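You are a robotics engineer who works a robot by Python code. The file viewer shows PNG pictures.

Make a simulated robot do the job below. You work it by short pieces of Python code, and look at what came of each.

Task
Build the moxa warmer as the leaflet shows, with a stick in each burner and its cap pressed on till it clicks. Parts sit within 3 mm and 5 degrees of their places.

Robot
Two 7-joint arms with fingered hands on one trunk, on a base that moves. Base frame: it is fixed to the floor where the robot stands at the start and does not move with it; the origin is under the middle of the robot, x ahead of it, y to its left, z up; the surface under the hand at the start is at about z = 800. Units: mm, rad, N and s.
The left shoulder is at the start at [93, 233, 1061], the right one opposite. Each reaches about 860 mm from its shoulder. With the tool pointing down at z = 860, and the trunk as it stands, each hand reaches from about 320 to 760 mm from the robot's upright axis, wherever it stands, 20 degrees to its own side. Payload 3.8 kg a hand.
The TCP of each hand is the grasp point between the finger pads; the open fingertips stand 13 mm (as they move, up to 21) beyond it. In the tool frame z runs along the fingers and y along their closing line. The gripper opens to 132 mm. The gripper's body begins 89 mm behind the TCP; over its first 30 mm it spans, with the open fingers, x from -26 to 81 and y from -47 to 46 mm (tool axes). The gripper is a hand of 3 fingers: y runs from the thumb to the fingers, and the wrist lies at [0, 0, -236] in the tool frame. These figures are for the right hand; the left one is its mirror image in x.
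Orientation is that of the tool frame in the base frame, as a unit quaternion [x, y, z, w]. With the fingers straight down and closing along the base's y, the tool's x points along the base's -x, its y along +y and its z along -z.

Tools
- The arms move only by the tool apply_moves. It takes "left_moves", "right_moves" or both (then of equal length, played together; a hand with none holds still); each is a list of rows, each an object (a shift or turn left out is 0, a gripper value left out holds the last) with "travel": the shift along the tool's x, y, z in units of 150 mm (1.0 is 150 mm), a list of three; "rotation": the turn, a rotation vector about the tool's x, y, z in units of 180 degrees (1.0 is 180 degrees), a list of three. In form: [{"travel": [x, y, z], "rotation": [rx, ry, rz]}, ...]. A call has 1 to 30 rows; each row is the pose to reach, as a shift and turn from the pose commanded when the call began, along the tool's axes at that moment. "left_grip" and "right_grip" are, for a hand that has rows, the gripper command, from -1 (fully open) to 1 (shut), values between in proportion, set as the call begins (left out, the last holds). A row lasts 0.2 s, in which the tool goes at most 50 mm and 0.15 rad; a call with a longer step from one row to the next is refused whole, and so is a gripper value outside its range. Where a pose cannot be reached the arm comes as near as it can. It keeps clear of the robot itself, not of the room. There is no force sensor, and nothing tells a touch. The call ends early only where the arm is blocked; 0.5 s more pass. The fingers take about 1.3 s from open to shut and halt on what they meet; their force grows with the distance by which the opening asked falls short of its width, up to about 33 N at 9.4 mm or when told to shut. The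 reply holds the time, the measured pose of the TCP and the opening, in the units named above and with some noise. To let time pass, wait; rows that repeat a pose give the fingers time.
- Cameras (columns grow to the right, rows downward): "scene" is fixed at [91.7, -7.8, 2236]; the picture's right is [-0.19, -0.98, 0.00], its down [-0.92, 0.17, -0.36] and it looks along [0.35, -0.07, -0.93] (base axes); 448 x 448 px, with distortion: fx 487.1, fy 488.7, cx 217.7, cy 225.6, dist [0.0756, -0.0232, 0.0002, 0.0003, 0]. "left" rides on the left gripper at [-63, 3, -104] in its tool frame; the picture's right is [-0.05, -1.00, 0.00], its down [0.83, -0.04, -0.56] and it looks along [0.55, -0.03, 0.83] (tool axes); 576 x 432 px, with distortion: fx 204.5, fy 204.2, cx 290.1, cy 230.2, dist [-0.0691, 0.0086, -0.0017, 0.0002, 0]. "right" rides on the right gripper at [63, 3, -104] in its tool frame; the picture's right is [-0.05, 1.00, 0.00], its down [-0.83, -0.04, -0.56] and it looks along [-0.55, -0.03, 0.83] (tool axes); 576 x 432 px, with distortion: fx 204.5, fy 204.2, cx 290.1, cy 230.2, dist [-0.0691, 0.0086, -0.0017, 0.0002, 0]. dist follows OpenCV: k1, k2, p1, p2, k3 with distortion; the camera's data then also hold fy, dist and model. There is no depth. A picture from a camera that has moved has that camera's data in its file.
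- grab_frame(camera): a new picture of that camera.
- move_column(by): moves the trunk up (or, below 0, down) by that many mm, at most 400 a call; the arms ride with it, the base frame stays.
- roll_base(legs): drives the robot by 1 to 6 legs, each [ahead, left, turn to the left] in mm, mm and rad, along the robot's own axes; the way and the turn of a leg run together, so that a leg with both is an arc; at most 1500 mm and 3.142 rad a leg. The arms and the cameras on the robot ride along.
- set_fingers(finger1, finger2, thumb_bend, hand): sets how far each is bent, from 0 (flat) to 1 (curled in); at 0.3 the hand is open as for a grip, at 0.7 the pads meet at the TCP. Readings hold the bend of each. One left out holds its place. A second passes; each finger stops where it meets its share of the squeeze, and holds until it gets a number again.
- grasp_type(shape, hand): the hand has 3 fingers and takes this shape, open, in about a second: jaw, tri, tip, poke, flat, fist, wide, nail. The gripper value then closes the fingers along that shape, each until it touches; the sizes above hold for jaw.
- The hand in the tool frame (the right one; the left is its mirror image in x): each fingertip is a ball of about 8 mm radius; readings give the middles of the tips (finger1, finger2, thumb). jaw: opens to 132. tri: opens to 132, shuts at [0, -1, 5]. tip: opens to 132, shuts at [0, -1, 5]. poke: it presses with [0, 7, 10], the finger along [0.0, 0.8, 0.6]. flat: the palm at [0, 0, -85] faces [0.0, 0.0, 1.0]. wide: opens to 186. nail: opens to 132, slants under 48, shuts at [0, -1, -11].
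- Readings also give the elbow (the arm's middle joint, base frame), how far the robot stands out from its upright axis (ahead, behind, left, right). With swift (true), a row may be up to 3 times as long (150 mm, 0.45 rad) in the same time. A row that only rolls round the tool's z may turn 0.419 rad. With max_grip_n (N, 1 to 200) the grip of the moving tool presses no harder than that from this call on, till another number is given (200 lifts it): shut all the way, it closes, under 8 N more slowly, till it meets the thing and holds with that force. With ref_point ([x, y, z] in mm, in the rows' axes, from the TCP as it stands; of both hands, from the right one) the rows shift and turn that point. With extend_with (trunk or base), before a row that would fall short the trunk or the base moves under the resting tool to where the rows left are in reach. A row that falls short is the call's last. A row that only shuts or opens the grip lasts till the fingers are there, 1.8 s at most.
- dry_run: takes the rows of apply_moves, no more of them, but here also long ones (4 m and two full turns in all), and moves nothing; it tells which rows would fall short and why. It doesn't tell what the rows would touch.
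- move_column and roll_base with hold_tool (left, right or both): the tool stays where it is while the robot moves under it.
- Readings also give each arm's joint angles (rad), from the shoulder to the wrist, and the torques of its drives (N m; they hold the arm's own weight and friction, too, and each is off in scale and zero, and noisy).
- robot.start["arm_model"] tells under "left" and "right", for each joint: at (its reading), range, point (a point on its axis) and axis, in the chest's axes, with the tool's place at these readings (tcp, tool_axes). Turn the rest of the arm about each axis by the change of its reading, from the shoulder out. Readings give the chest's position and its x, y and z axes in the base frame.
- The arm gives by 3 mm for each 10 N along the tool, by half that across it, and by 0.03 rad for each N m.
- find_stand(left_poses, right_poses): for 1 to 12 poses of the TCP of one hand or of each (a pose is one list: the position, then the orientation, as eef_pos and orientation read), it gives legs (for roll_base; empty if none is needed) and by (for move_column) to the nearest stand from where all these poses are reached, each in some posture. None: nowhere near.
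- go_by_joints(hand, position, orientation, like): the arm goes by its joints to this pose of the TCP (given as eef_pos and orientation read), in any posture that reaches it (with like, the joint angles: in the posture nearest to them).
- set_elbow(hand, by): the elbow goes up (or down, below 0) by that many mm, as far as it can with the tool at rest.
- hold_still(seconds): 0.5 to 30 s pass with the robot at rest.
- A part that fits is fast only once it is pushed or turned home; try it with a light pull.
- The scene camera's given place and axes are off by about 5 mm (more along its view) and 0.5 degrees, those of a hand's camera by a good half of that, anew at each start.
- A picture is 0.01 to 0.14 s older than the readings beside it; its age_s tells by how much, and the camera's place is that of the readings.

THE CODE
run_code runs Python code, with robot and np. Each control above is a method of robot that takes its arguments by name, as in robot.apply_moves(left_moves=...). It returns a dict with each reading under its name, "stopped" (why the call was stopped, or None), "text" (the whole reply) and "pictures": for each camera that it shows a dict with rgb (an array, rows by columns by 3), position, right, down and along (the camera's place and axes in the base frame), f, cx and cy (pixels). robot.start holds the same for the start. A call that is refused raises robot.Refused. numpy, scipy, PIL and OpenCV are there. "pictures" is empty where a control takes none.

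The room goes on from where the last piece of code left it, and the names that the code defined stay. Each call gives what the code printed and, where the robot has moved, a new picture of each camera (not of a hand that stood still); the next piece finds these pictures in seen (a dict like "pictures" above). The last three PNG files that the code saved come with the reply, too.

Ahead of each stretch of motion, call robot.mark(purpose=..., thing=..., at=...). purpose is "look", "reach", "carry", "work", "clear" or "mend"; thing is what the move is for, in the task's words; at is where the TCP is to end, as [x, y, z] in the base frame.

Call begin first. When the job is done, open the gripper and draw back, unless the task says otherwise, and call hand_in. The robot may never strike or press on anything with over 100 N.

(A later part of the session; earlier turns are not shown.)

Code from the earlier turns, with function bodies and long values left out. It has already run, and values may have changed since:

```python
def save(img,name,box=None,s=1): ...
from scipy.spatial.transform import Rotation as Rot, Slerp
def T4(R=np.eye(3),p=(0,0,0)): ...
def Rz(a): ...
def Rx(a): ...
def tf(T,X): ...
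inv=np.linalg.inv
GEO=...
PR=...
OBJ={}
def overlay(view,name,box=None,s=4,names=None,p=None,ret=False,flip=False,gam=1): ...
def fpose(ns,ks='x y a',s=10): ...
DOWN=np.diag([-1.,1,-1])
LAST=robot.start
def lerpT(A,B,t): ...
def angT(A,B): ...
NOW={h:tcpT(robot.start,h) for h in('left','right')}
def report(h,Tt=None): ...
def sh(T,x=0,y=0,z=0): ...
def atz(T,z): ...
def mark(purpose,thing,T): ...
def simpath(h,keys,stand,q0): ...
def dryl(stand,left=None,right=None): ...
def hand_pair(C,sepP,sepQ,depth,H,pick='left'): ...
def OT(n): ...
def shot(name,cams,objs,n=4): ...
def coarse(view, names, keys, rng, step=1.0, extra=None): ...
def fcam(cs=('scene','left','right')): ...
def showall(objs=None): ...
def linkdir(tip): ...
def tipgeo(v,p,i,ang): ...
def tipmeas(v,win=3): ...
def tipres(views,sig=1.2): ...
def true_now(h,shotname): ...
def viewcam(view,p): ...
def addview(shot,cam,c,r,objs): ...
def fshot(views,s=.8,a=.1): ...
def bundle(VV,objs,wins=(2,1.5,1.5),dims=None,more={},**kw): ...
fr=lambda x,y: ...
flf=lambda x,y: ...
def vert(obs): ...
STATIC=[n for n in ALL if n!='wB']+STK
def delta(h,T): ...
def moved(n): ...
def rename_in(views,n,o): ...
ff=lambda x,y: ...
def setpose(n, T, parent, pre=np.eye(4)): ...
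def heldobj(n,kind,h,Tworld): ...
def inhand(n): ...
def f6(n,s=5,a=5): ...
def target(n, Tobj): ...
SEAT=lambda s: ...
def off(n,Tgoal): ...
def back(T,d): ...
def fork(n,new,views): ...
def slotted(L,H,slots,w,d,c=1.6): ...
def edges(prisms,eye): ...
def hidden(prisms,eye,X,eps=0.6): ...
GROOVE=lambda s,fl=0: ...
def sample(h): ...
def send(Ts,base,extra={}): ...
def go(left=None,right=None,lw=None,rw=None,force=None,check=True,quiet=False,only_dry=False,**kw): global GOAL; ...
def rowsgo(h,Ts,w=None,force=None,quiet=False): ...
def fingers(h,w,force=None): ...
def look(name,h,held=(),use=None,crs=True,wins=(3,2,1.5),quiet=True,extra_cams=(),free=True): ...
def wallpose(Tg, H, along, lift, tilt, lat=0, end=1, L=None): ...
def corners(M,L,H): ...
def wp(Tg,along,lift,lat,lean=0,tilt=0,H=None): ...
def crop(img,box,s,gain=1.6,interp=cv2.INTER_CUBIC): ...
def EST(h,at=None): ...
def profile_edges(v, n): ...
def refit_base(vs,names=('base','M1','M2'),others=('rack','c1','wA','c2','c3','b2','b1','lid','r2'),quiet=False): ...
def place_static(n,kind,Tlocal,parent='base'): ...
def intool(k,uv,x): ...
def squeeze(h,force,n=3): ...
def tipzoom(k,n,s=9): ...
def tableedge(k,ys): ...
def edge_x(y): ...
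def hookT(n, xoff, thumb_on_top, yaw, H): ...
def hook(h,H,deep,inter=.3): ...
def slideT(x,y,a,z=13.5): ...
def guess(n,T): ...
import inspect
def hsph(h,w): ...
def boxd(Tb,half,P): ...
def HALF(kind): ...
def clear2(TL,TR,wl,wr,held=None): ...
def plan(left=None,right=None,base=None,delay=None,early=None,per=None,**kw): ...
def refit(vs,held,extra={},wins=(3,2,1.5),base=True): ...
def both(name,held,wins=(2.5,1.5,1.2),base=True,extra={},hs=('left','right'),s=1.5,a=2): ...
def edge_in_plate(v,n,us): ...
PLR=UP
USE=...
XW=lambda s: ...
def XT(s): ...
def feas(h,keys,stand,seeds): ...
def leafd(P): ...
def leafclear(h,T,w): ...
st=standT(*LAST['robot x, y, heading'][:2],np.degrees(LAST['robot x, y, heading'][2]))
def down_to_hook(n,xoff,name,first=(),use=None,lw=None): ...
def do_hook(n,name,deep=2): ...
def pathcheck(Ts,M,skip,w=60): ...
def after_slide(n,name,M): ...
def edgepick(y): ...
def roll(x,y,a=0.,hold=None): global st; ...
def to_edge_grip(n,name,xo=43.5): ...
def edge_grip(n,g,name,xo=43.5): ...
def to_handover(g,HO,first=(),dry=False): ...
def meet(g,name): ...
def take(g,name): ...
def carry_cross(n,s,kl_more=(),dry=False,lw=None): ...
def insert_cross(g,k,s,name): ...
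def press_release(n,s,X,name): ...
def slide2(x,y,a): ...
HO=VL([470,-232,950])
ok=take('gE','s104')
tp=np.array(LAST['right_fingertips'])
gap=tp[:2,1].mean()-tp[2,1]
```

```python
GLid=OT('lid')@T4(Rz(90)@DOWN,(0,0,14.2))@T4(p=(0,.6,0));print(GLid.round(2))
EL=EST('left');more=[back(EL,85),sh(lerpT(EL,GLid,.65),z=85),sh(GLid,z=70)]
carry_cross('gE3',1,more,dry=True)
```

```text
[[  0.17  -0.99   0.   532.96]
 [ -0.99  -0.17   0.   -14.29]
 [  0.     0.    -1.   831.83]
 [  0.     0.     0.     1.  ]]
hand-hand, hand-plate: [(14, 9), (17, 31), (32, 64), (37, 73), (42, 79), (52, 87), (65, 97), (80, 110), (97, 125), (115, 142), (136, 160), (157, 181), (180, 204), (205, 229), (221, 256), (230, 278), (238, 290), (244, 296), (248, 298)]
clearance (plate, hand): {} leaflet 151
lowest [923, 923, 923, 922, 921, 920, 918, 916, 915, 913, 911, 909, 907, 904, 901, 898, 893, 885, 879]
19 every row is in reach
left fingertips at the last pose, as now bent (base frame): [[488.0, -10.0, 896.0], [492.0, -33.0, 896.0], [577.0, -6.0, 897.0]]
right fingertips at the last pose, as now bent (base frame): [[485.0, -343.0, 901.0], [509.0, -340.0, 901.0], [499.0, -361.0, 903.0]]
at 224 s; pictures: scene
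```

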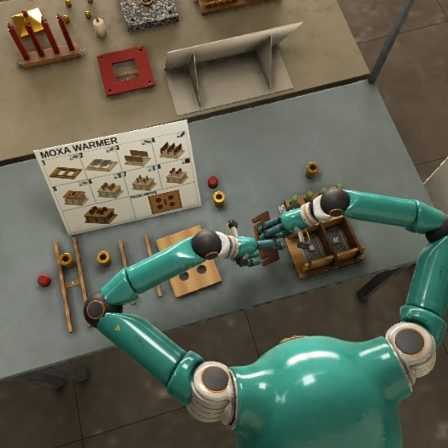

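```python
r=carry_cross('gE3',1,more)
fork('gE3','gE4',[])
vs=both('s106','gE4',s=.7,a=1,extra=fpose(['lid'],s=1))
for h in NOW: sample(h)
Tg=XT(1);M=off('gE4',Tg);corners(M,PR['cL'],PR['cH'])
overlay(vs[0],'o.png',box=(60,0,520,420),s=2,gam=.8);overlay(vs[1],'o2.png',box=(60,0,520,400),s=2.,gam=.8)
```

```text
hand-hand, hand-plate: [(14, 9), (17, 31), (32, 64), (37, 73), (42, 79), (52, 87), (65, 97), (80, 110), (97, 125), (115, 142), (136, 160), (157, 181), (180, 204), (205, 229), (221, 256), (230, 278), (238, 290), (244, 296), (248, 298)]
clearance (plate, hand): {} leaflet 151
lowest [923, 923, 923, 922, 921, 920, 918, 916, 915, 913, 911, 909, 907, 904, 901, 898, 893, 885, 879]
rows 19
t=228.0 left pos [533.3 -13.6 902.3] w 72.1 tips [[-11.6, 44.1, 4.8], [11.7, 43.8, 5.3], [-0.2, -45.2, 4.3]] q [1.864, 1.367, -1.061, 1.96, -1.388, 1.691, 1.218] | err mm [0.34 0.69 0.47] deg [-0.01  0.16 -0.15]
t=228.0 right pos [ 497.1 -349.1  905.5] w 5.3 tips [[12.1, 8.3, 4.1], [-12.1, 7.8, 5.0], [0.0, -11.9, 2.4]] q [2.058, 1.082, -1.189, 2.023, 1.787, -1.637, -0.276] | err mm [-1.43  0.23 -0.76] deg [0.26 0.07 0.02]
left vs aim [-0.48  0.17  0.34] [-0.03  0.21 -0.09]
right vs aim [-1.11  0.7  -0.01] [ 0.19 -0.02  0.01]
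gE4.x=5.04(0.09) gE4.y=-0.85(0.37) gE4.z=-3.05(0.25) gE4.a=0.62(0.03) gE4.rx=1.80(0.72) gE4.ry=0.38(0.26) base.x=502.92(0.13) base.y=-428.71(0.14) base.a=96.80(0.04) lid.x=533.85(0.15) lid.y=-14.21(0.06) lid.a=9.76(0.04)
{'lbase': 0.16, 'lW1': 0.24, 'lW2': 0.23, 'lgE4': 0.32, 'rbase': 0.36, 'rW1': 0.28, 'rW2': 0.33, 'rgE4': 0.19}
gE4 vs goal: mm [ 1.   66.99  0.84] deg [0.31 0.06 0.06]
bottom corners (along, height, lateral): [ 1.03 67.06  0.61] [ 1.03 66.91  0.75]
o.png box (60, 0, 520, 420) s 2
o2.png box (60, 0, 520, 400) s 2.0
at 228 s; pictures: scene, right, left, o.png, o2.png
```

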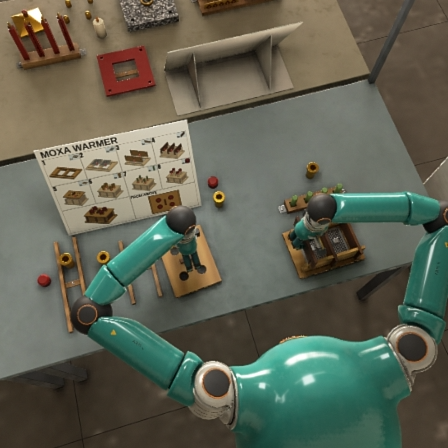

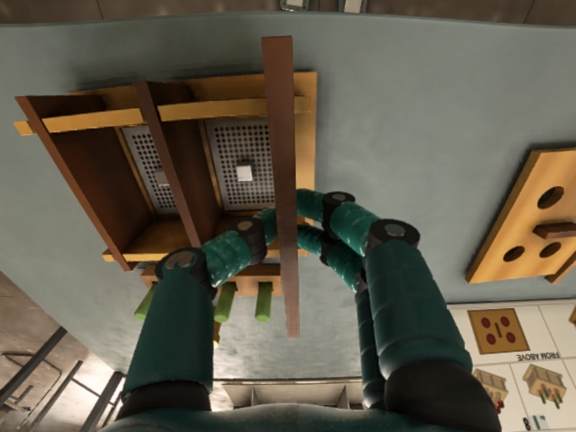

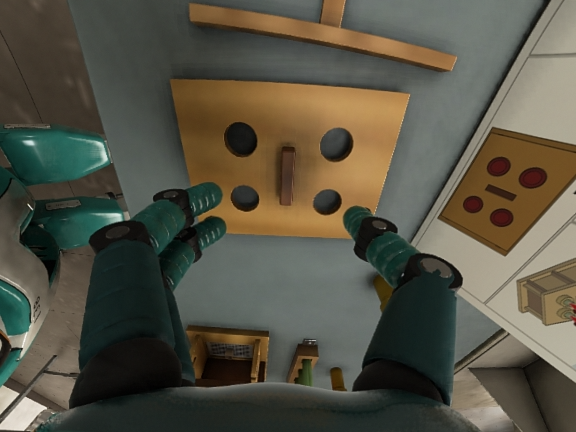

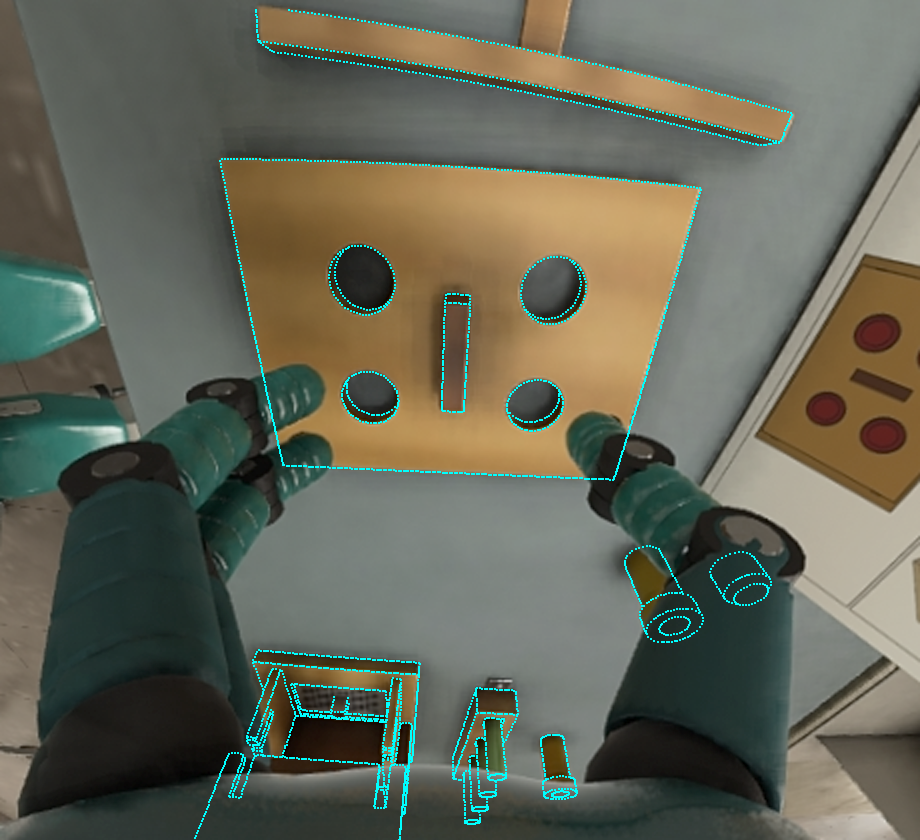

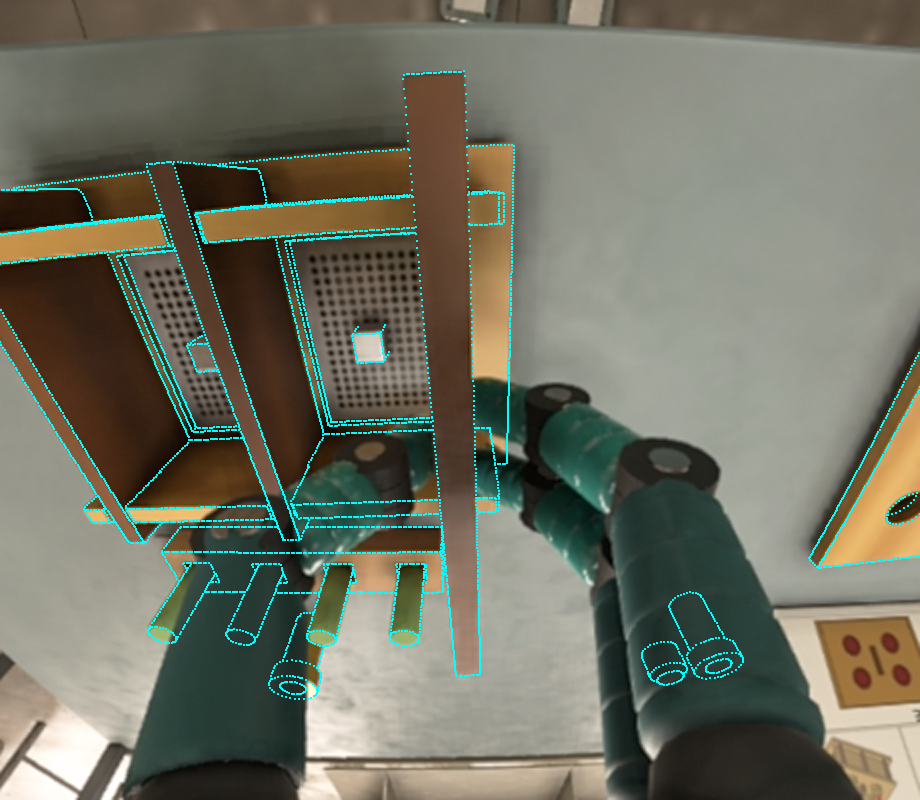

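```python
n,vs,ok=insert_cross('gE',4,1,'s107')
if ok and inv(XT(1)).dot(OT(n))[1,3]<4.5:
    ok=press_release(n,1,'X3','s108');print(ok)
overlay(vs[1],'o2.png',box=(60,0,520,400),s=2.,gam=.8)
```

```text
t=229.4 right pos [ 498.3 -350.7  879.1] w 5.3 tips [[12.1, 8.3, 4.1], [-12.1, 7.8, 5.0], [0.0, -11.9, 2.4]] q [2.004, 1.08, -1.21, 2.039, 1.728, -1.599, -0.278] | err mm [-0.2  -1.37 -0.18] deg [-0.26  0.12  0.07]
left vs aim [-0.03  0.01 -0.26] [-0.02 -0.04 -0.11]
right vs aim [ 0.01 -0.89 -0.22] [-0.17 -0.    0.06]
gE5.x=5.05(0.06) gE5.y=-0.96(0.23) gE5.z=-3.09(0.20) gE5.a=0.66(0.04) gE5.rx=1.93(0.44) gE5.ry=0.46(0.22) base.x=502.89(0.12) base.y=-428.82(0.14) base.a=96.79(0.03)
{'lbase': 0.18, 'lW1': 0.21, 'lW2': 0.19, 'lgE5': 0.31, 'rbase': 0.26, 'rW1': 0.26, 'rW2': 0.29, 'rgE5': 0.21}
gE5 vs goal: mm [-0.33 39.81 -1.24] deg [0.37 0.01 0.12]
bottom corners (along, height, lateral): [-0.27 39.96 -1.44] [-0.27 39.66 -1.41]
t=231.1 right pos [ 497.2 -348.3  839.6] w 5.7 tips [[11.6, 8.1, 3.6], [-11.7, 8.3, 4.3], [0.0, -11.9, 2.4]] q [1.93, 1.066, -1.241, 2.061, 1.641, -1.541, -0.265] | err mm [-1.27  1.02 -1.15] deg [-0.04  0.09  0.03]
left vs aim [ 0.15  0.15 -0.24] [-0.08  0.04 -0.1 ]
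right vs aim [-0.77 -0.77 -0.72] [0.08 0.18 0.14]
gE6.x=5.03(0.06) gE6.y=-1.22(0.25) gE6.z=-3.40(0.20) gE6.a=0.69(0.04) gE6.rx=1.62(0.48) gE6.ry=0.38(0.21) base.x=502.86(0.13) base.y=-429.54(0.15) base.a=97.01(0.04)
{'lbase': 0.15, 'lW1': 0.24, 'lW2': 0.24, 'lgE6': 0.18, 'rbase': 0.28, 'rW1': 0.19, 'rW2': 0.34, 'rgE6': 0.23}
gE6 vs goal: mm [0.27 1.2  0.22] deg [-0.49 -0.13  0.08]
bottom corners (along, height, lateral): [0.31 1.3  0.63] [0.31 1.1  0.3 ]
t=231.6 right pos [ 498.1 -349.7  840.9] w 5.8 tips [[11.6, 8.1, 3.6], [-11.7, 8.3, 4.3], [0.0, -11.9, 2.4]] q [1.932, 1.063, -1.244, 2.063, 1.632, -1.545, -0.262] | err mm [0.02 0.12 3.77] deg [-0.04 -0.43 -0.11]
left vs aim [-0.08  0.16 -0.05] [-0.08  0.   -0.11]
right vs aim [ 0.51 -0.28  2.38] [ 0.14 -0.32 -0.11]
gE6p.x=4.98(0.06) gE6p.y=-1.32(0.26) gE6p.z=-3.65(0.20) gE6p.a=0.78(0.04) gE6p.rx=1.25(0.49) gE6p.ry=0.79(0.21) base.x=502.89(0.13) base.y=-429.60(0.16) base.a=96.92(0.05)
{'lbase': 0.14, 'lW1': 0.29, 'lW2': 0.2, 'lgE6p': 0.19, 'rbase': 0.4, 'rW1': 0.19, 'rW2': 0.39, 'rgE6p': 0.27}
gE6p vs goal: mm [-0.34  0.8  -0.38] deg [-0.47 -0.11  0.08]
bottom corners (along, height, lateral): [-0.3   0.9   0.01] [-0.3   0.71 -0.28]
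t=232.6 right pos [ 498.7 -349.7  838.5] w 27.8 tips [[12.7, 20.1, 4.8], [-12.0, 20.1, 5.0], [-0.2, -22.0, 3.8]] q [1.934, 1.058, -1.248, 2.063, 1.627, -1.55, -0.255] | err mm [ 0.5   0.08 -0.41] deg [-0.27 -0.24 -0.12]
left vs aim [ 0.12  0.1  -0.21] [-0.06  0.04 -0.1 ]
right vs aim [ 0.48 -0.02 -0.15] [-0.06 -0.12 -0.11]
base.x=503.10(0.14) base.y=-429.52(0.16) base.a=96.94(0.05) X3.x=77.94(0.23) X3.y=-0.29(0.06) X3.z=41.96(0.19) X3.a=-0.09(0.05) X3.rx=-0.02(0.19) X3.ry=-0.35(0.44)
{'lbase': 0.17, 'lW1': 0.27, 'lW2': 0.23, 'rbase': 0.53, 'rW1': 0.2, 'rW2': 0.38}
True
o2.png box (60, 0, 520, 400) s 2.0
at 233 s; pictures: scene, right, o2.png
```

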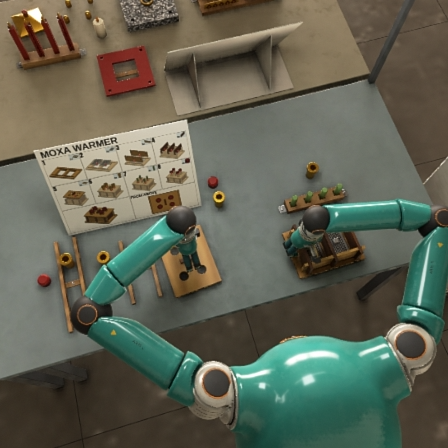

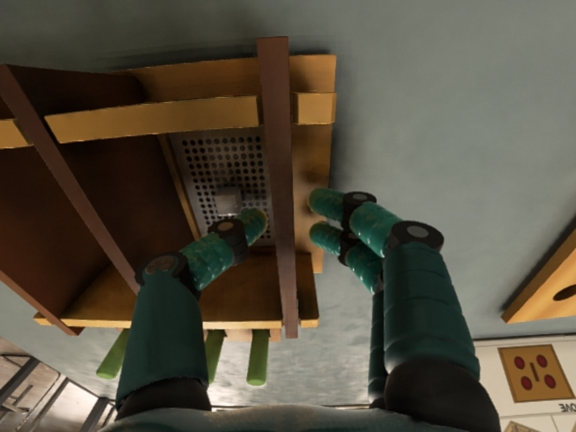

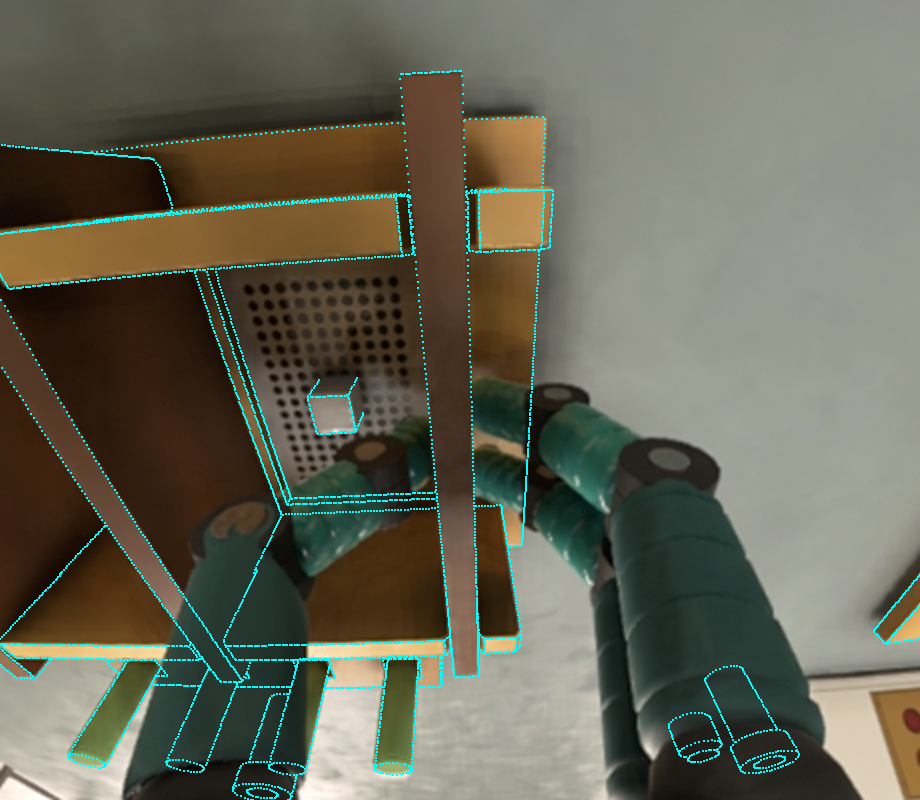

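```python
GLid=OT('lid')@T4(Rz(90)@DOWN,(0,0,14.3))@T4(p=(0,.6,0))
ER=EST('right');PK=T4(Rz(7)@Rx(28)@DOWN,(535,-600,915))
kr=[sh(ER,z=80),sh(lerpT(ER,PK,.8),z=35),PK]
Ts=plan(None,kr,{'right':ER},rad=22)['right'];S=hsph('right',30)
print([int(min((boxd(OT(n),HALF(OBJ[n]['kind']),tf(T,S[:,:3]))-S[:,3]).min() for n in('W1','W2','X1','X2','X3'))) for T in Ts])
mark('reach','lid',GLid)
r=go(left=[sh(GLid,z=25),sh(GLid,z=.3)],right=kr,lw=34,rad=22,v1=5,early={'left':4})
vs=both('s109',None,extra={**fpose(['lid'],s=1),**f6('X1',.3,.5),**f6('X2',.3,.5),**f6('X3',.3,.5),**f6('W1',.3,.5),**f6('W2',.3,.5)})
for h in NOW: sample(h)
print('left in lid',(inv(OT('lid'))@NOW['left'])[:3,3],'vs G',(inv(GLid)@NOW['left'])[:3,3])
overlay(vs[0],'o.png',box=(60,0,520,420),s=2,gam=.8);overlay(vs[1],'o2.png',box=(250,20,576,330),s=3.,gam=.8)
```

```text
[9, 8, 29, 36, 38, 39, 41, 57, 62, 66, 71]
rows 11
t=235.3 left pos [533.7 -15.1 831.4] w 33.6 tips [[-12.0, 24.8, 5.0], [12.4, 24.9, 4.7], [-0.4, -25.6, 3.7]] q [1.737, 1.342, -1.122, 1.988, -1.517, 1.559, 1.222] | err mm [ 0.45 -0.79 -0.83] deg [-0.07 -0.09 -0.11]
t=235.3 right pos [ 535.6 -601.4  915. ] w 27.5 tips [[12.4, 23.1, 6.3], [-11.5, 23.3, 5.9], [0.2, -24.0, 4.4]] q [1.58, 1.751, -1.007, 1.641, 2.251, -1.478, -1.375] | err mm [ 0.6 -1.4  0. ] deg [ 0.08 -0.16 -0.18]
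left vs aim [ 0.11 -0.35 -0.45] [-0.11  0.13 -0.14]
right vs aim [ 0.59 -1.54  0.26] [ 0.1  -0.19 -0.17]
base.x=502.83(0.24) base.y=-429.72(0.19) base.a=96.90(0.08) lid.x=533.39(0.12) lid.y=-14.35(0.05) lid.a=9.71(0.03) X1.x=-77.90(0.22) X1.y=-0.23(0.16) X1.z=41.70(0.23) X1.a=0.10(0.30) X1.rx=0.06(0.28) X1.ry=0.29(0.26) X2.x=-0.03(0.25) X2.y=-0.02(0.16) X2.z=41.97(0.20) X2.a=0.08(0.36) X2.rx=-0.00(0.23) X2.ry=-0.29(0.40) X3.x=77.92(0.24) X3.y=-0.29(0.20) X3.z=41.82(0.15) X3.a=0.17(0.38) X3.rx=0.11(0.19) X3.ry=-0.42(0.44) W1.x=0.18(0.27) W1.y=-55.02(0.21) W1.z=38.45(0.24) W1.a=0.01(0.20) W1.rx=-0.21(0.37) W1.ry=-0.13(0.29) W2.x=0.25(0.27) W2.y=55.13(0.17) W2.z=38.54(0.22) W2.a=-0.01(0.10) W2.rx=-0.03(0.24) W2.ry=-0.10(0.13)
{'lbase': 0.14, 'lW1': 0.48, 'lW2': 0.63, 'rbase': 0.2, 'rW1': 0.13, 'rW2': 0.27}
left in lid [-0.08 -0.3  14.15] vs G [ 0.36 -0.05  0.15]
o.png box (60, 0, 520, 420) s 2
o2.png box (250, 20, 576, 330) s 3.0
at 235 s; pictures: scene, right, left, o.png, o2.png
```

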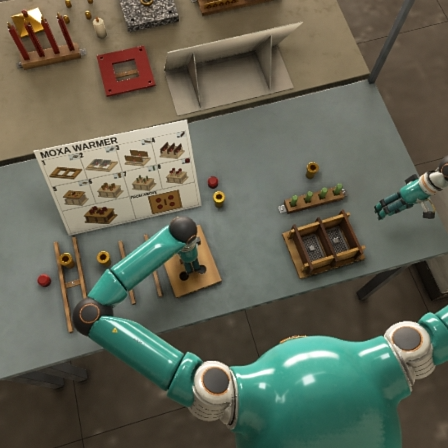

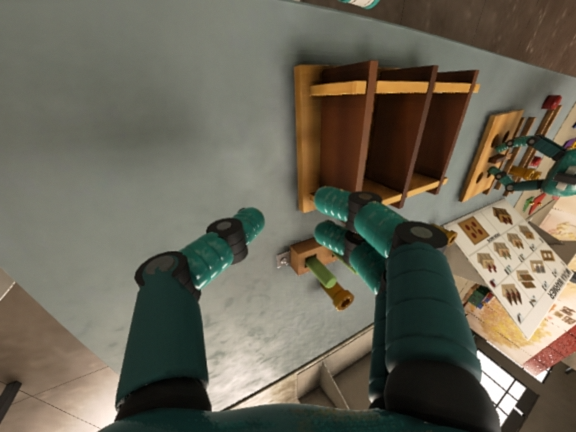

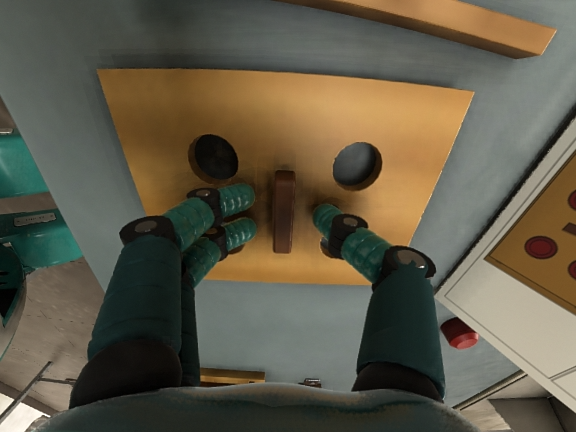

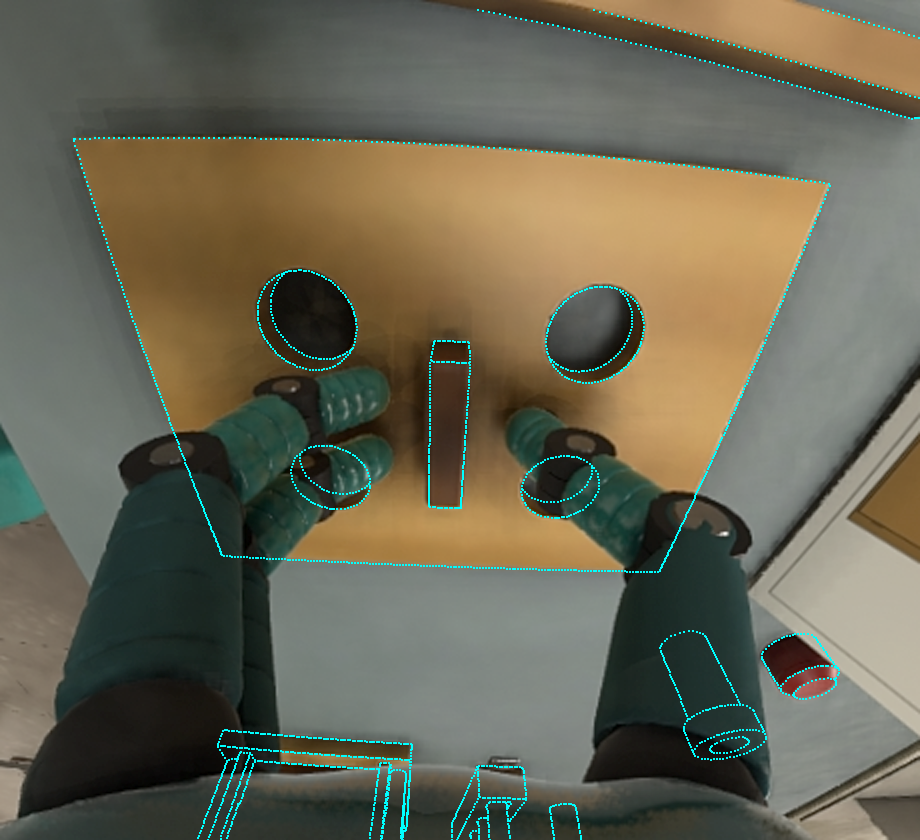

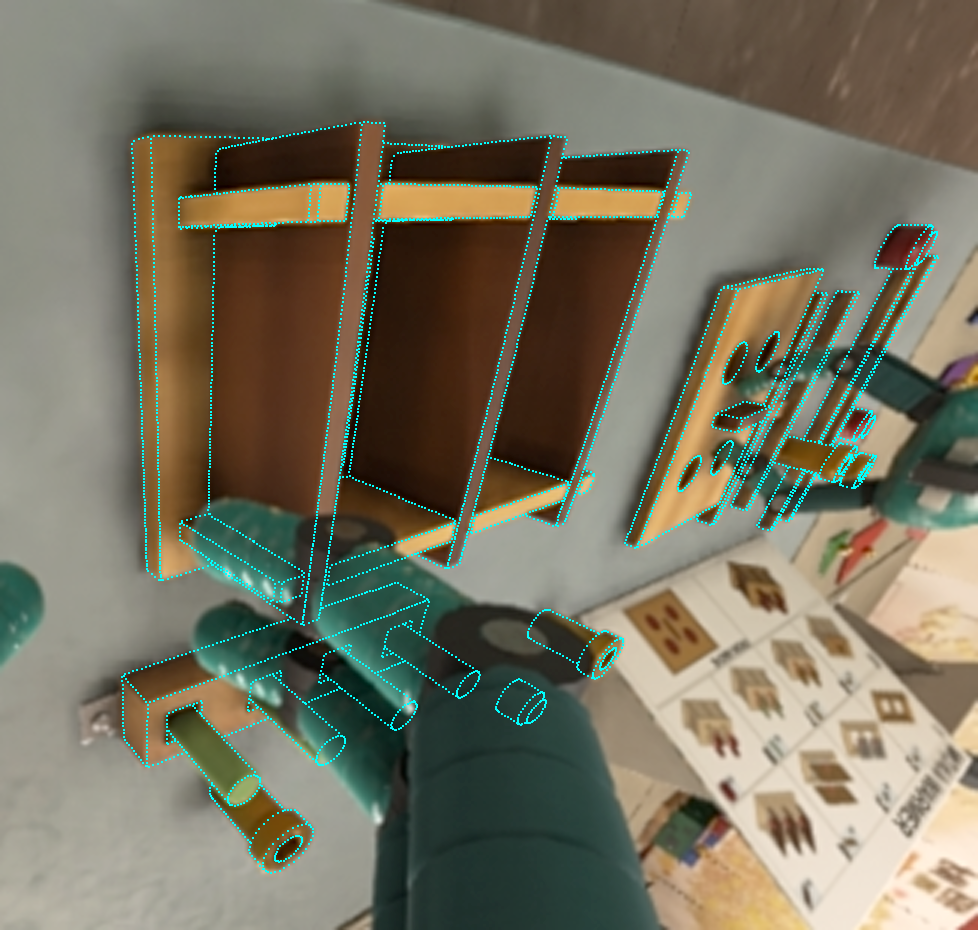

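```python
c=vs[0]['c']['rgb'];a=crop(c,(175,120,400,205),4.5,1);a=(255*(a/255.)**.5).astype(np.uint8);save(a,'a.png')
r=squeeze('left',30,3)
Tw=OT('lid');STATIC.remove('lid');USE.remove('lid');heldobj('gL','lid','left',Tw)
vs=both('s110','gL',s=1,a=1)
Mx=inhand('gL');print(Mx.round(3))
```

```text
t=237.0 left pos [534.2 -14.2 831.1] w 8.5 tips [[-11.8, 12.9, 5.0], [12.5, 12.2, 4.6], [0.3, -10.1, 3.6]] q [1.737, 1.342, -1.122, 1.988, -1.517, 1.559, 1.222]
left vs aim [-0.22  0.25 -1.  ] [-0.09  0.04 -0.02]
right vs aim [ 0.31 -0.47  0.15] [-0.11 -0.01 -0.02]
gL.x=-0.37(0.02) gL.y=0.67(0.06) gL.z=13.44(0.05) gL.a=-0.23(0.02) gL.rx=-0.05(0.05) gL.ry=-0.04(0.06) base.x=502.79(0.20) base.y=-429.74(0.18) base.a=96.90(0.04)
{'lbase': 0.12, 'lW1': 0.34, 'lW2': 0.57, 'lgL': 0.14, 'rbase': 0.17, 'rW1': 0.13, 'rW2': 0.34, 'rgL': 0.2}
[[-0.01 -1.    0.   -0.37]
 [-1.    0.01  0.    0.67]
 [-0.   -0.   -1.   13.44]
 [ 0.    0.    0.    1.  ]]
at 237 s; pictures: scene, left, a.png
```

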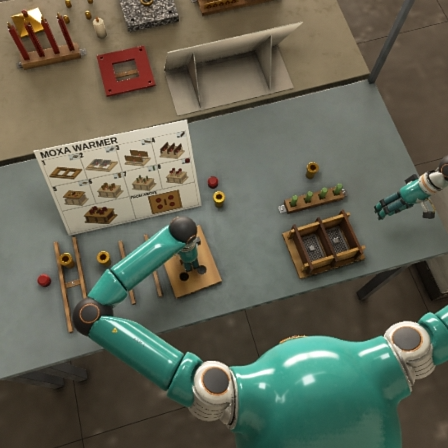

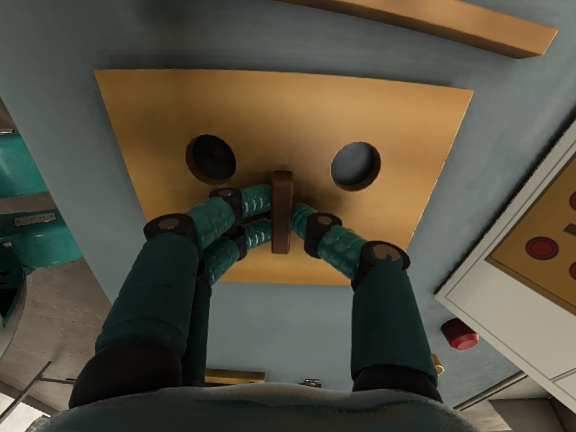

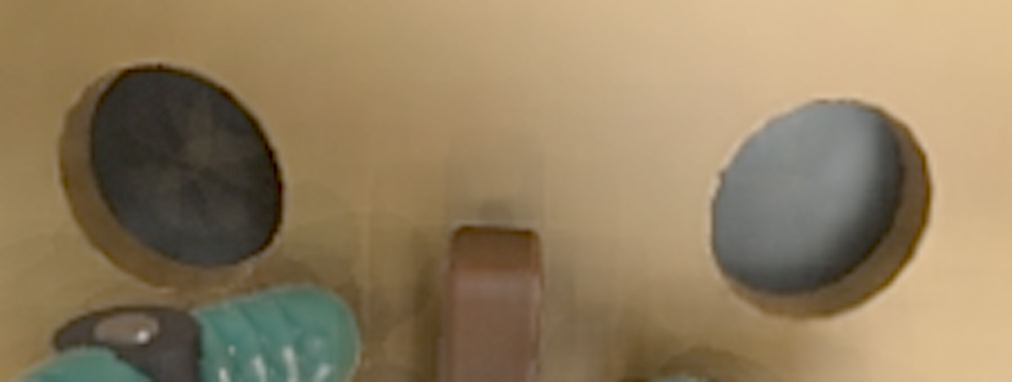

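```python
def LIDT(): 
    return OT('base')@T4(p=((PR['X1.x']+PR['X3.x'])/2,(PR['W1.y']+PR['W2.y'])/2,71.7+PR['dt']))
Tg=LIDT()@T4(Rz(180))
if np.abs(angT(target('gL',Tg),NOW['left']))>2: Tg=LIDT()
A1=target('gL',sh(Tg,z=24));EL=EST('left');print(A1.round(2))
m=lerpT(EL,A1,1.0);m[:3,3]=lerpT(EL,A1,.8)[:3,3];m[2,3]=A1[2,3]+22
kl=[sh(EL,z=45),atz(lerpT(EL,m,.35),A1[2,3]+12),m,sh(A1,z=12),A1]
kw=dict(v=36,w=.115,v0=4,acc=7,v1=5,rad=30)
Ts=plan(kl,None,{'left':EL},**kw)['left'];SR=hsph('right',28);P=tf(NOW['right'],SR[:,:3]);hb=np.array([95,72,8.5])
print('lid to right hand',[int((boxd(T@inhand('gL')@T4(p=(0,0,-8.5)),hb,P)-SR[:,3]).min()) for T in Ts])
pl=np.array([[x,y,-17] for x in np.linspace(-95,95,11) for y in np.linspace(-72,72,9)])
print('lid bottom',[int(tf(T@inhand('gL'),pl)[:,2].min()) for T in Ts],'y',[int(tf(T@inhand('gL'),pl)[:,1].min()) for T in Ts])
clear2(Ts,[NOW['right']]*len(Ts),8,28);simpath('left',[EL]+kl,st,LAST['left_joint angles']);go(left=kl,only_dry=True,**kw)
```

```text
[[  -0.99   -0.11   -0.    502.48]
 [  -0.11    0.99    0.   -430.47]
 [   0.      0.     -1.    919.74]
 [   0.      0.      0.      1.  ]]
lid to right hand [486, 483, 478, 464, 441, 410, 377, 345, 314, 286, 259, 235, 213, 193, 175, 160, 142, 111, 84, 64, 51, 51]
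lid bottom [808, 822, 841, 856, 866, 877, 888, 897, 901, 903, 904, 905, 906, 907, 908, 909, 910, 908, 905, 902, 897, 889] y [-101, -101, -104, -114, -134, -166, -197, -228, -257, -284, -311, -335, -359, -381, -401, -420, -440, -470, -497, -518, -531, -532]
hand-hand, hand-plate: [(516, 0), (517, 0), (513, 0), (498, 0), (478, 0), (458, 0), (437, 0), (414, 0), (390, 0), (366, 0), (340, 0), (315, 0), (290, 0), (265, 0), (241, 0), (218, 0), (193, 0), (160, 0), (133, 0), (112, 0), (98, 0), (96, 0)]
left [533. -15. 877.] err 0.0 marg 0.38 [ 1.84  1.37 -1.11  1.98 -1.42  1.63  1.22] elbow [ 362.  230. 1091.]
left [ 525. -131.  932.] err 0.0 marg 0.30 [ 2.1   1.08 -1.18  1.9  -1.33  1.7   0.92] elbow [ 424.  147. 1122.]
left [ 509. -347.  942.] err 0.0 marg 0.31 [ 2.32  0.47 -1.29  1.44 -1.32  1.66  0.04] elbow [ 458.  -55. 1146.]
left [ 502. -430.  932.] err 0.0 marg 0.37 [ 2.4   0.2  -1.34  1.11 -1.3   1.62 -0.02] elbow [ 434. -141. 1145.]
left [ 502. -430.  920.] err 0.0 marg 0.41 [ 2.39  0.2  -1.36  1.13 -1.3   1.6  -0.02] elbow [ 436. -140. 1140.]
22 every row is in reach
left fingertips at the last pose, as now bent (base frame): [[513.0, -416.0, 915.0], [489.0, -419.0, 915.0], [504.0, -440.0, 916.0]]
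at 237 s; pictures: scene
```

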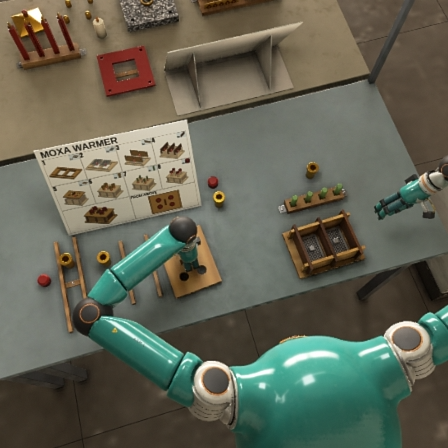

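```python
mark('carry','lid',target('gL',Tg))
r=go(left=kl,**kw)
fork('gL','gL1',[]);USE=[n for n in USE if n in STATIC]
vs=both('s111','gL1',wins=(4,3,2,1.5),s=1,a=2)
for h in NOW: sample(h)
FL=T4(Rz(180)) if (inv(LIDT())@OT('gL1'))[0,0]<0 else T4()
Tg=LIDT()@FL;M=off('gL1',Tg)
overlay(vs[0],'o.png',box=(0,0,576,432),s=1.9,gam=.8);overlay(vs[1],'o2.png',box=(270,20,576,260),s=3.5,gam=.7)
save((255*(crop(vs[1]['c']['rgb'],(280,30,460,230),4.5,1)/255.)**.6).astype(np.uint8),'a.png')
```

```text
rows 22
t=241.8 left pos [ 502.9 -433.4  919.4] w 8.5 tips [[-11.8, 12.9, 5.0], [12.5, 12.2, 4.6], [0.4, -10.2, 3.3]] q [2.274, 0.171, -1.203, 1.131, -1.475, 1.7, 0.002] | err mm [ 0.42 -2.93 -0.34] deg [-0.31 -0.04 -0.16]
left vs aim [-0.39 -2.34 -0.49] [-0.23 -0.13 -0.04]
right vs aim [ 0.29 -0.22 -0.04] [-0.09 -0.03 -0.02]
gL1.x=-0.54(0.02) gL1.y=0.75(0.08) gL1.z=13.53(0.06) gL1.a=-0.42(0.02) gL1.rx=1.03(0.06) gL1.ry=0.38(0.07) base.x=502.72(0.22) base.y=-429.39(0.19) base.a=96.91(0.10)
{'lbase': 0.25, 'lgL1': 0.17, 'rbase': 0.32, 'rW1': 0.25, 'rW2': 0.44, 'rgL1': 0.16}
gL1 vs goal: mm [ 2.62 -0.44 23.42] deg [-0.33 -1.33  0.14]
o.png box (0, 0, 576, 432) s 1.9
o2.png box (270, 20, 576, 260) s 3.5
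at 242 s; pictures: scene, left, o.png, o2.png, a.png
```

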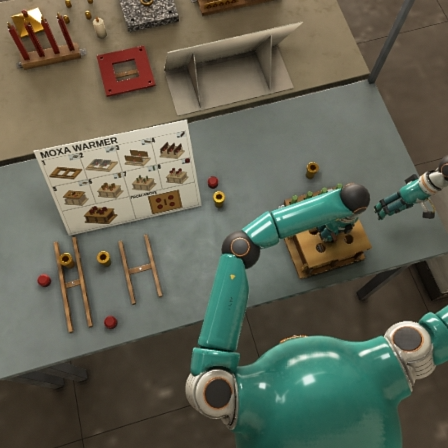

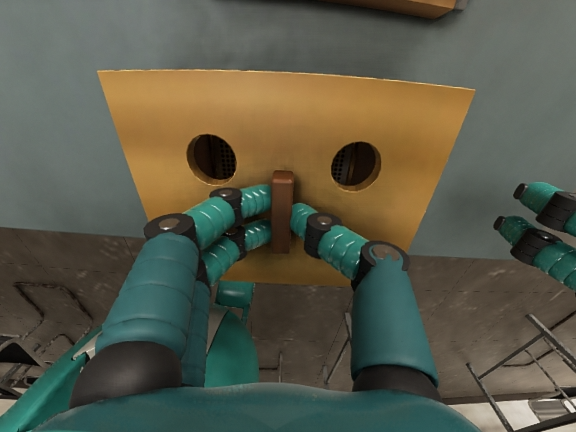

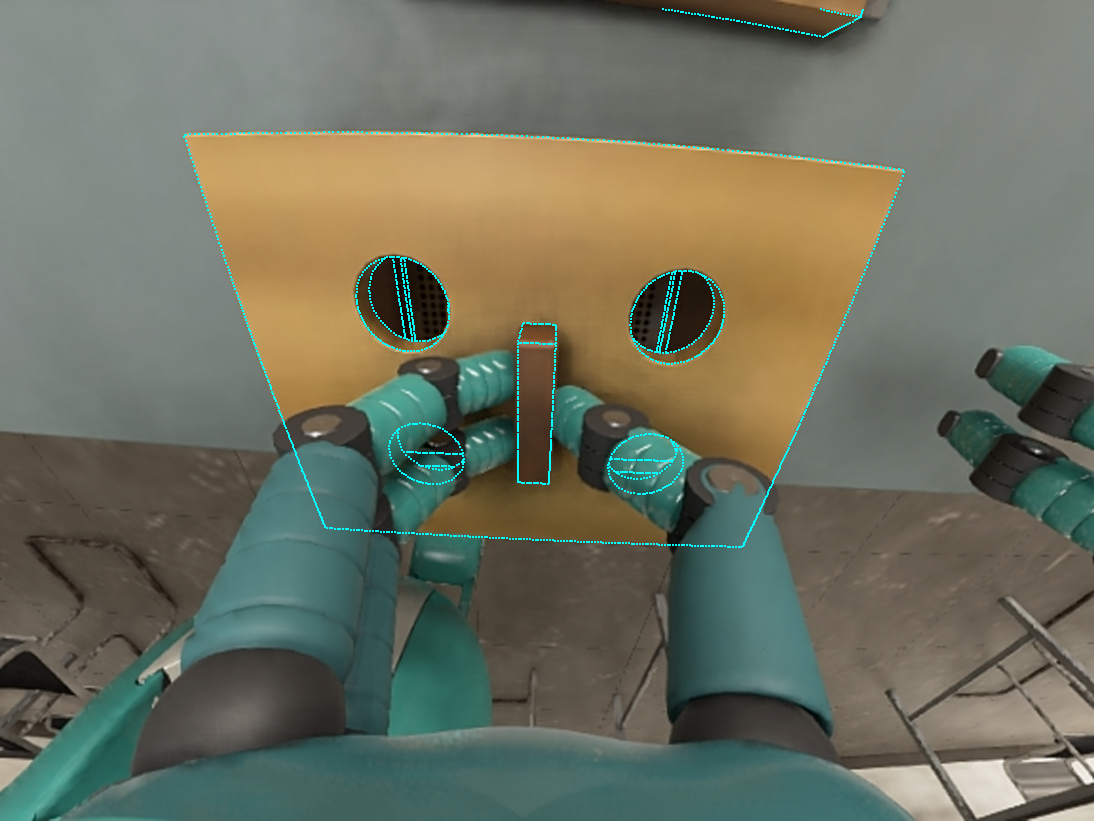

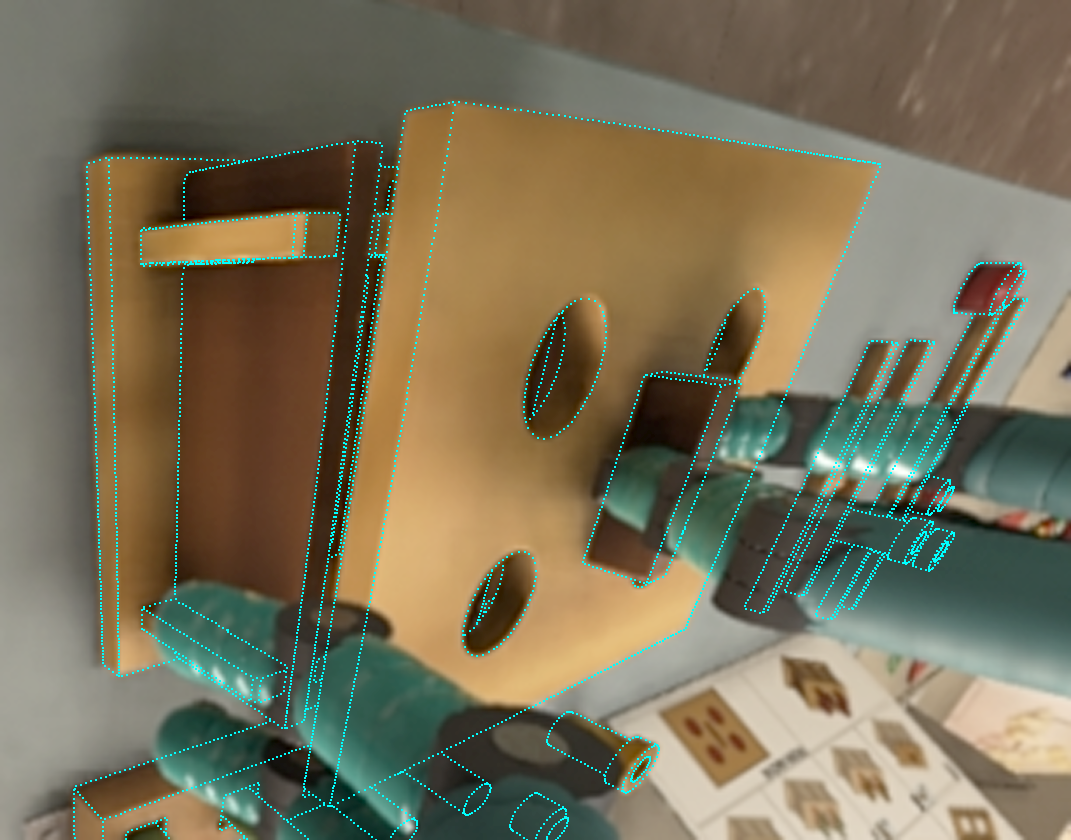

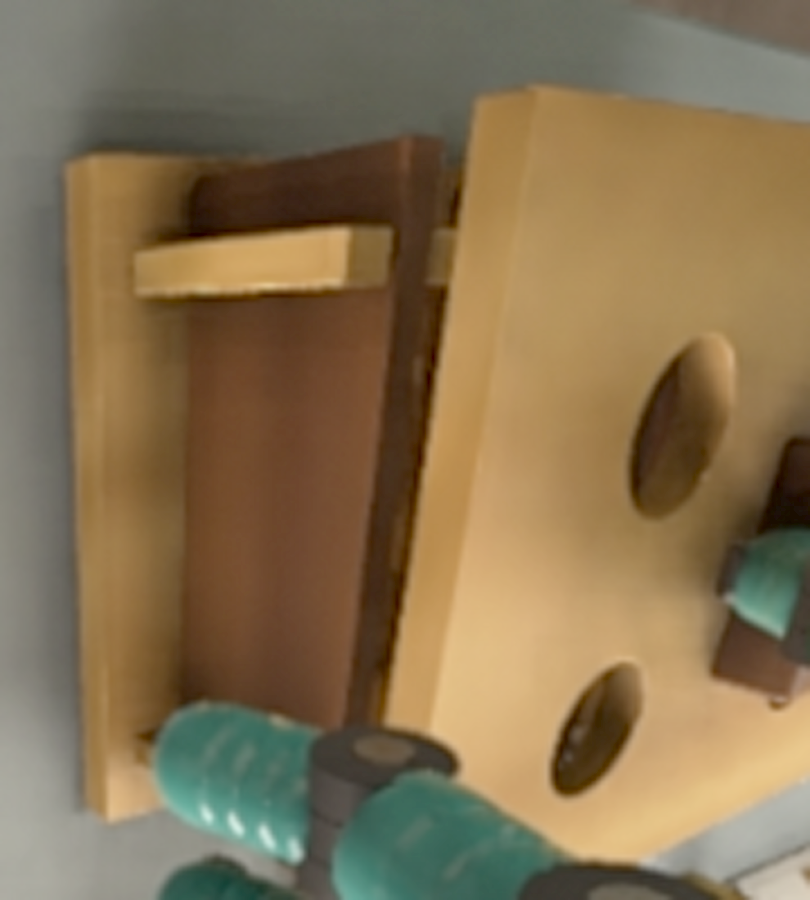

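```python
r=go(left=[target('gL1',sh(Tg,z=10))],v=8,v0=6,v1=3)
fork('gL1','gL2',[])
vs=both('s112','gL2',s=.4,a=.6)
sample('left');Tg=LIDT()@FL;M=off('gL2',Tg)
overlay(vs[1],'o2.png',box=(270,20,576,260),s=3.5,gam=.7)
```

```text
rows 2
t=242.6 left pos [ 502.5 -428.7  906.6] w 8.5 tips [[-11.8, 12.9, 5.0], [12.5, 12.2, 4.6], [0.4, -10.2, 3.3]] q [2.262, 0.162, -1.223, 1.131, -1.487, 1.698, 0.003] | err mm [0.33 1.78 0.8 ] deg [-0.16 -0.02  0.25]
left vs aim [0.7  0.51 0.61] [-0.12 -0.01  0.24]
right vs aim [ 0.09 -0.24  0.14] [-0.02  0.01 -0.06]
gL2.x=-0.54(0.02) gL2.y=0.73(0.08) gL2.z=13.54(0.06) gL2.a=-0.43(0.02) gL2.rx=1.02(0.06) gL2.ry=0.37(0.07) base.x=502.79(0.22) base.y=-429.38(0.19) base.a=96.87(0.11)
{'lbase': 0.25, 'lgL2': 0.16, 'rbase': 0.2, 'rW1': 0.21, 'rW2': 0.37, 'rgL2': 0.14}
gL2 vs goal: mm [-0.34  0.68 10.59] deg [ 0.01 -0.12  0.29]
o2.png box (270, 20, 576, 260) s 3.5
at 243 s; pictures: scene, left, o2.png
```

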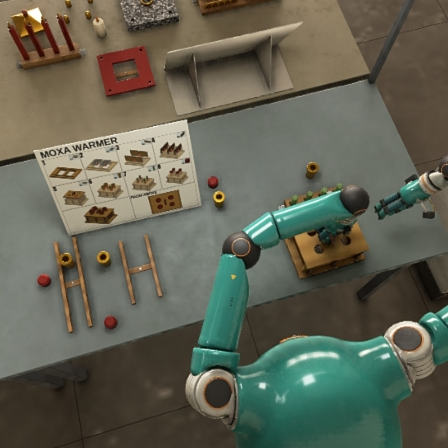

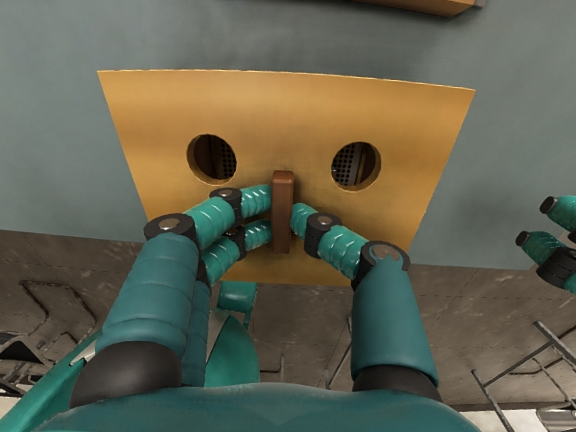

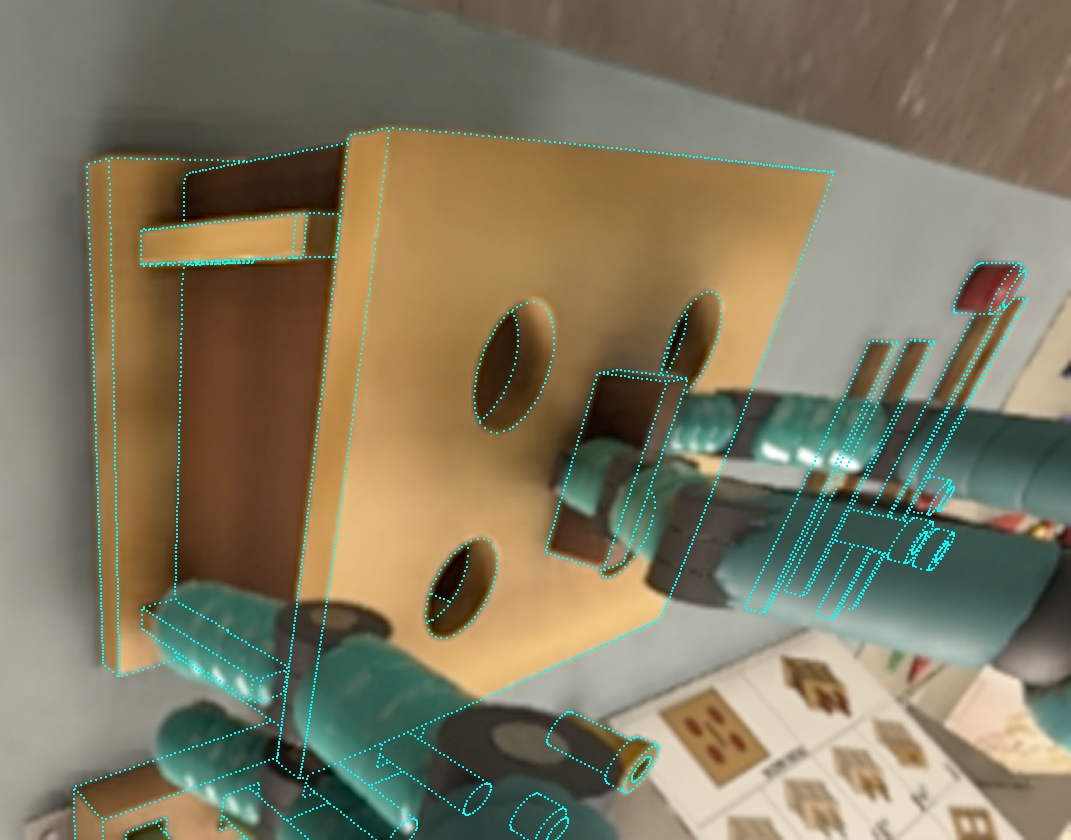

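```python
r=rowsgo('left',[target('gL2',sh(Tg,z=z)) for z in(8.5,6.5,4.5,3)])
fork('gL2','gL3',[])
vs=both('s113','gL3',s=.8,a=1)
Tg=LIDT()@FL;M=off('gL3',Tg)
overlay(vs[1],'o2.png',box=(270,20,576,260),s=3.5,gam=.7)
```

```text
t=243.8 left pos [ 502.7 -429.6  901.4] w 8.5 tips [[-12.8, 11.3, 4.1], [12.5, 12.2, 4.6], [0.5, -10.1, 4.0]] q [2.253, 0.159, -1.232, 1.136, -1.492, 1.691, 0.003] | err mm [0.46 0.85 2.59] deg [ 0.2  -0.01 -0.05]
left vs aim [0.5  0.71 1.12] [ 0.1  -0.21  0.11]
right vs aim [ 0.87 -0.08 -0.07] [-0.    0.06 -0.01]
gL3.x=-0.51(0.02) gL3.y=0.61(0.07) gL3.z=13.45(0.06) gL3.a=-0.47(0.02) gL3.rx=0.33(0.06) gL3.ry=0.64(0.08) base.x=503.35(0.26) base.y=-429.29(0.20) base.a=96.94(0.11)
{'lbase': 0.29, 'lgL3': 0.16, 'rbase': 0.22, 'rW1': 0.22, 'rW2': 0.35, 'rgL3': 0.18}
gL3 vs goal: mm [-0.53  0.02  4.2 ] deg [-0.05  0.77  0.08]
o2.png box (270, 20, 576, 260) s 3.5
at 244 s; pictures: scene, left, o2.png
```

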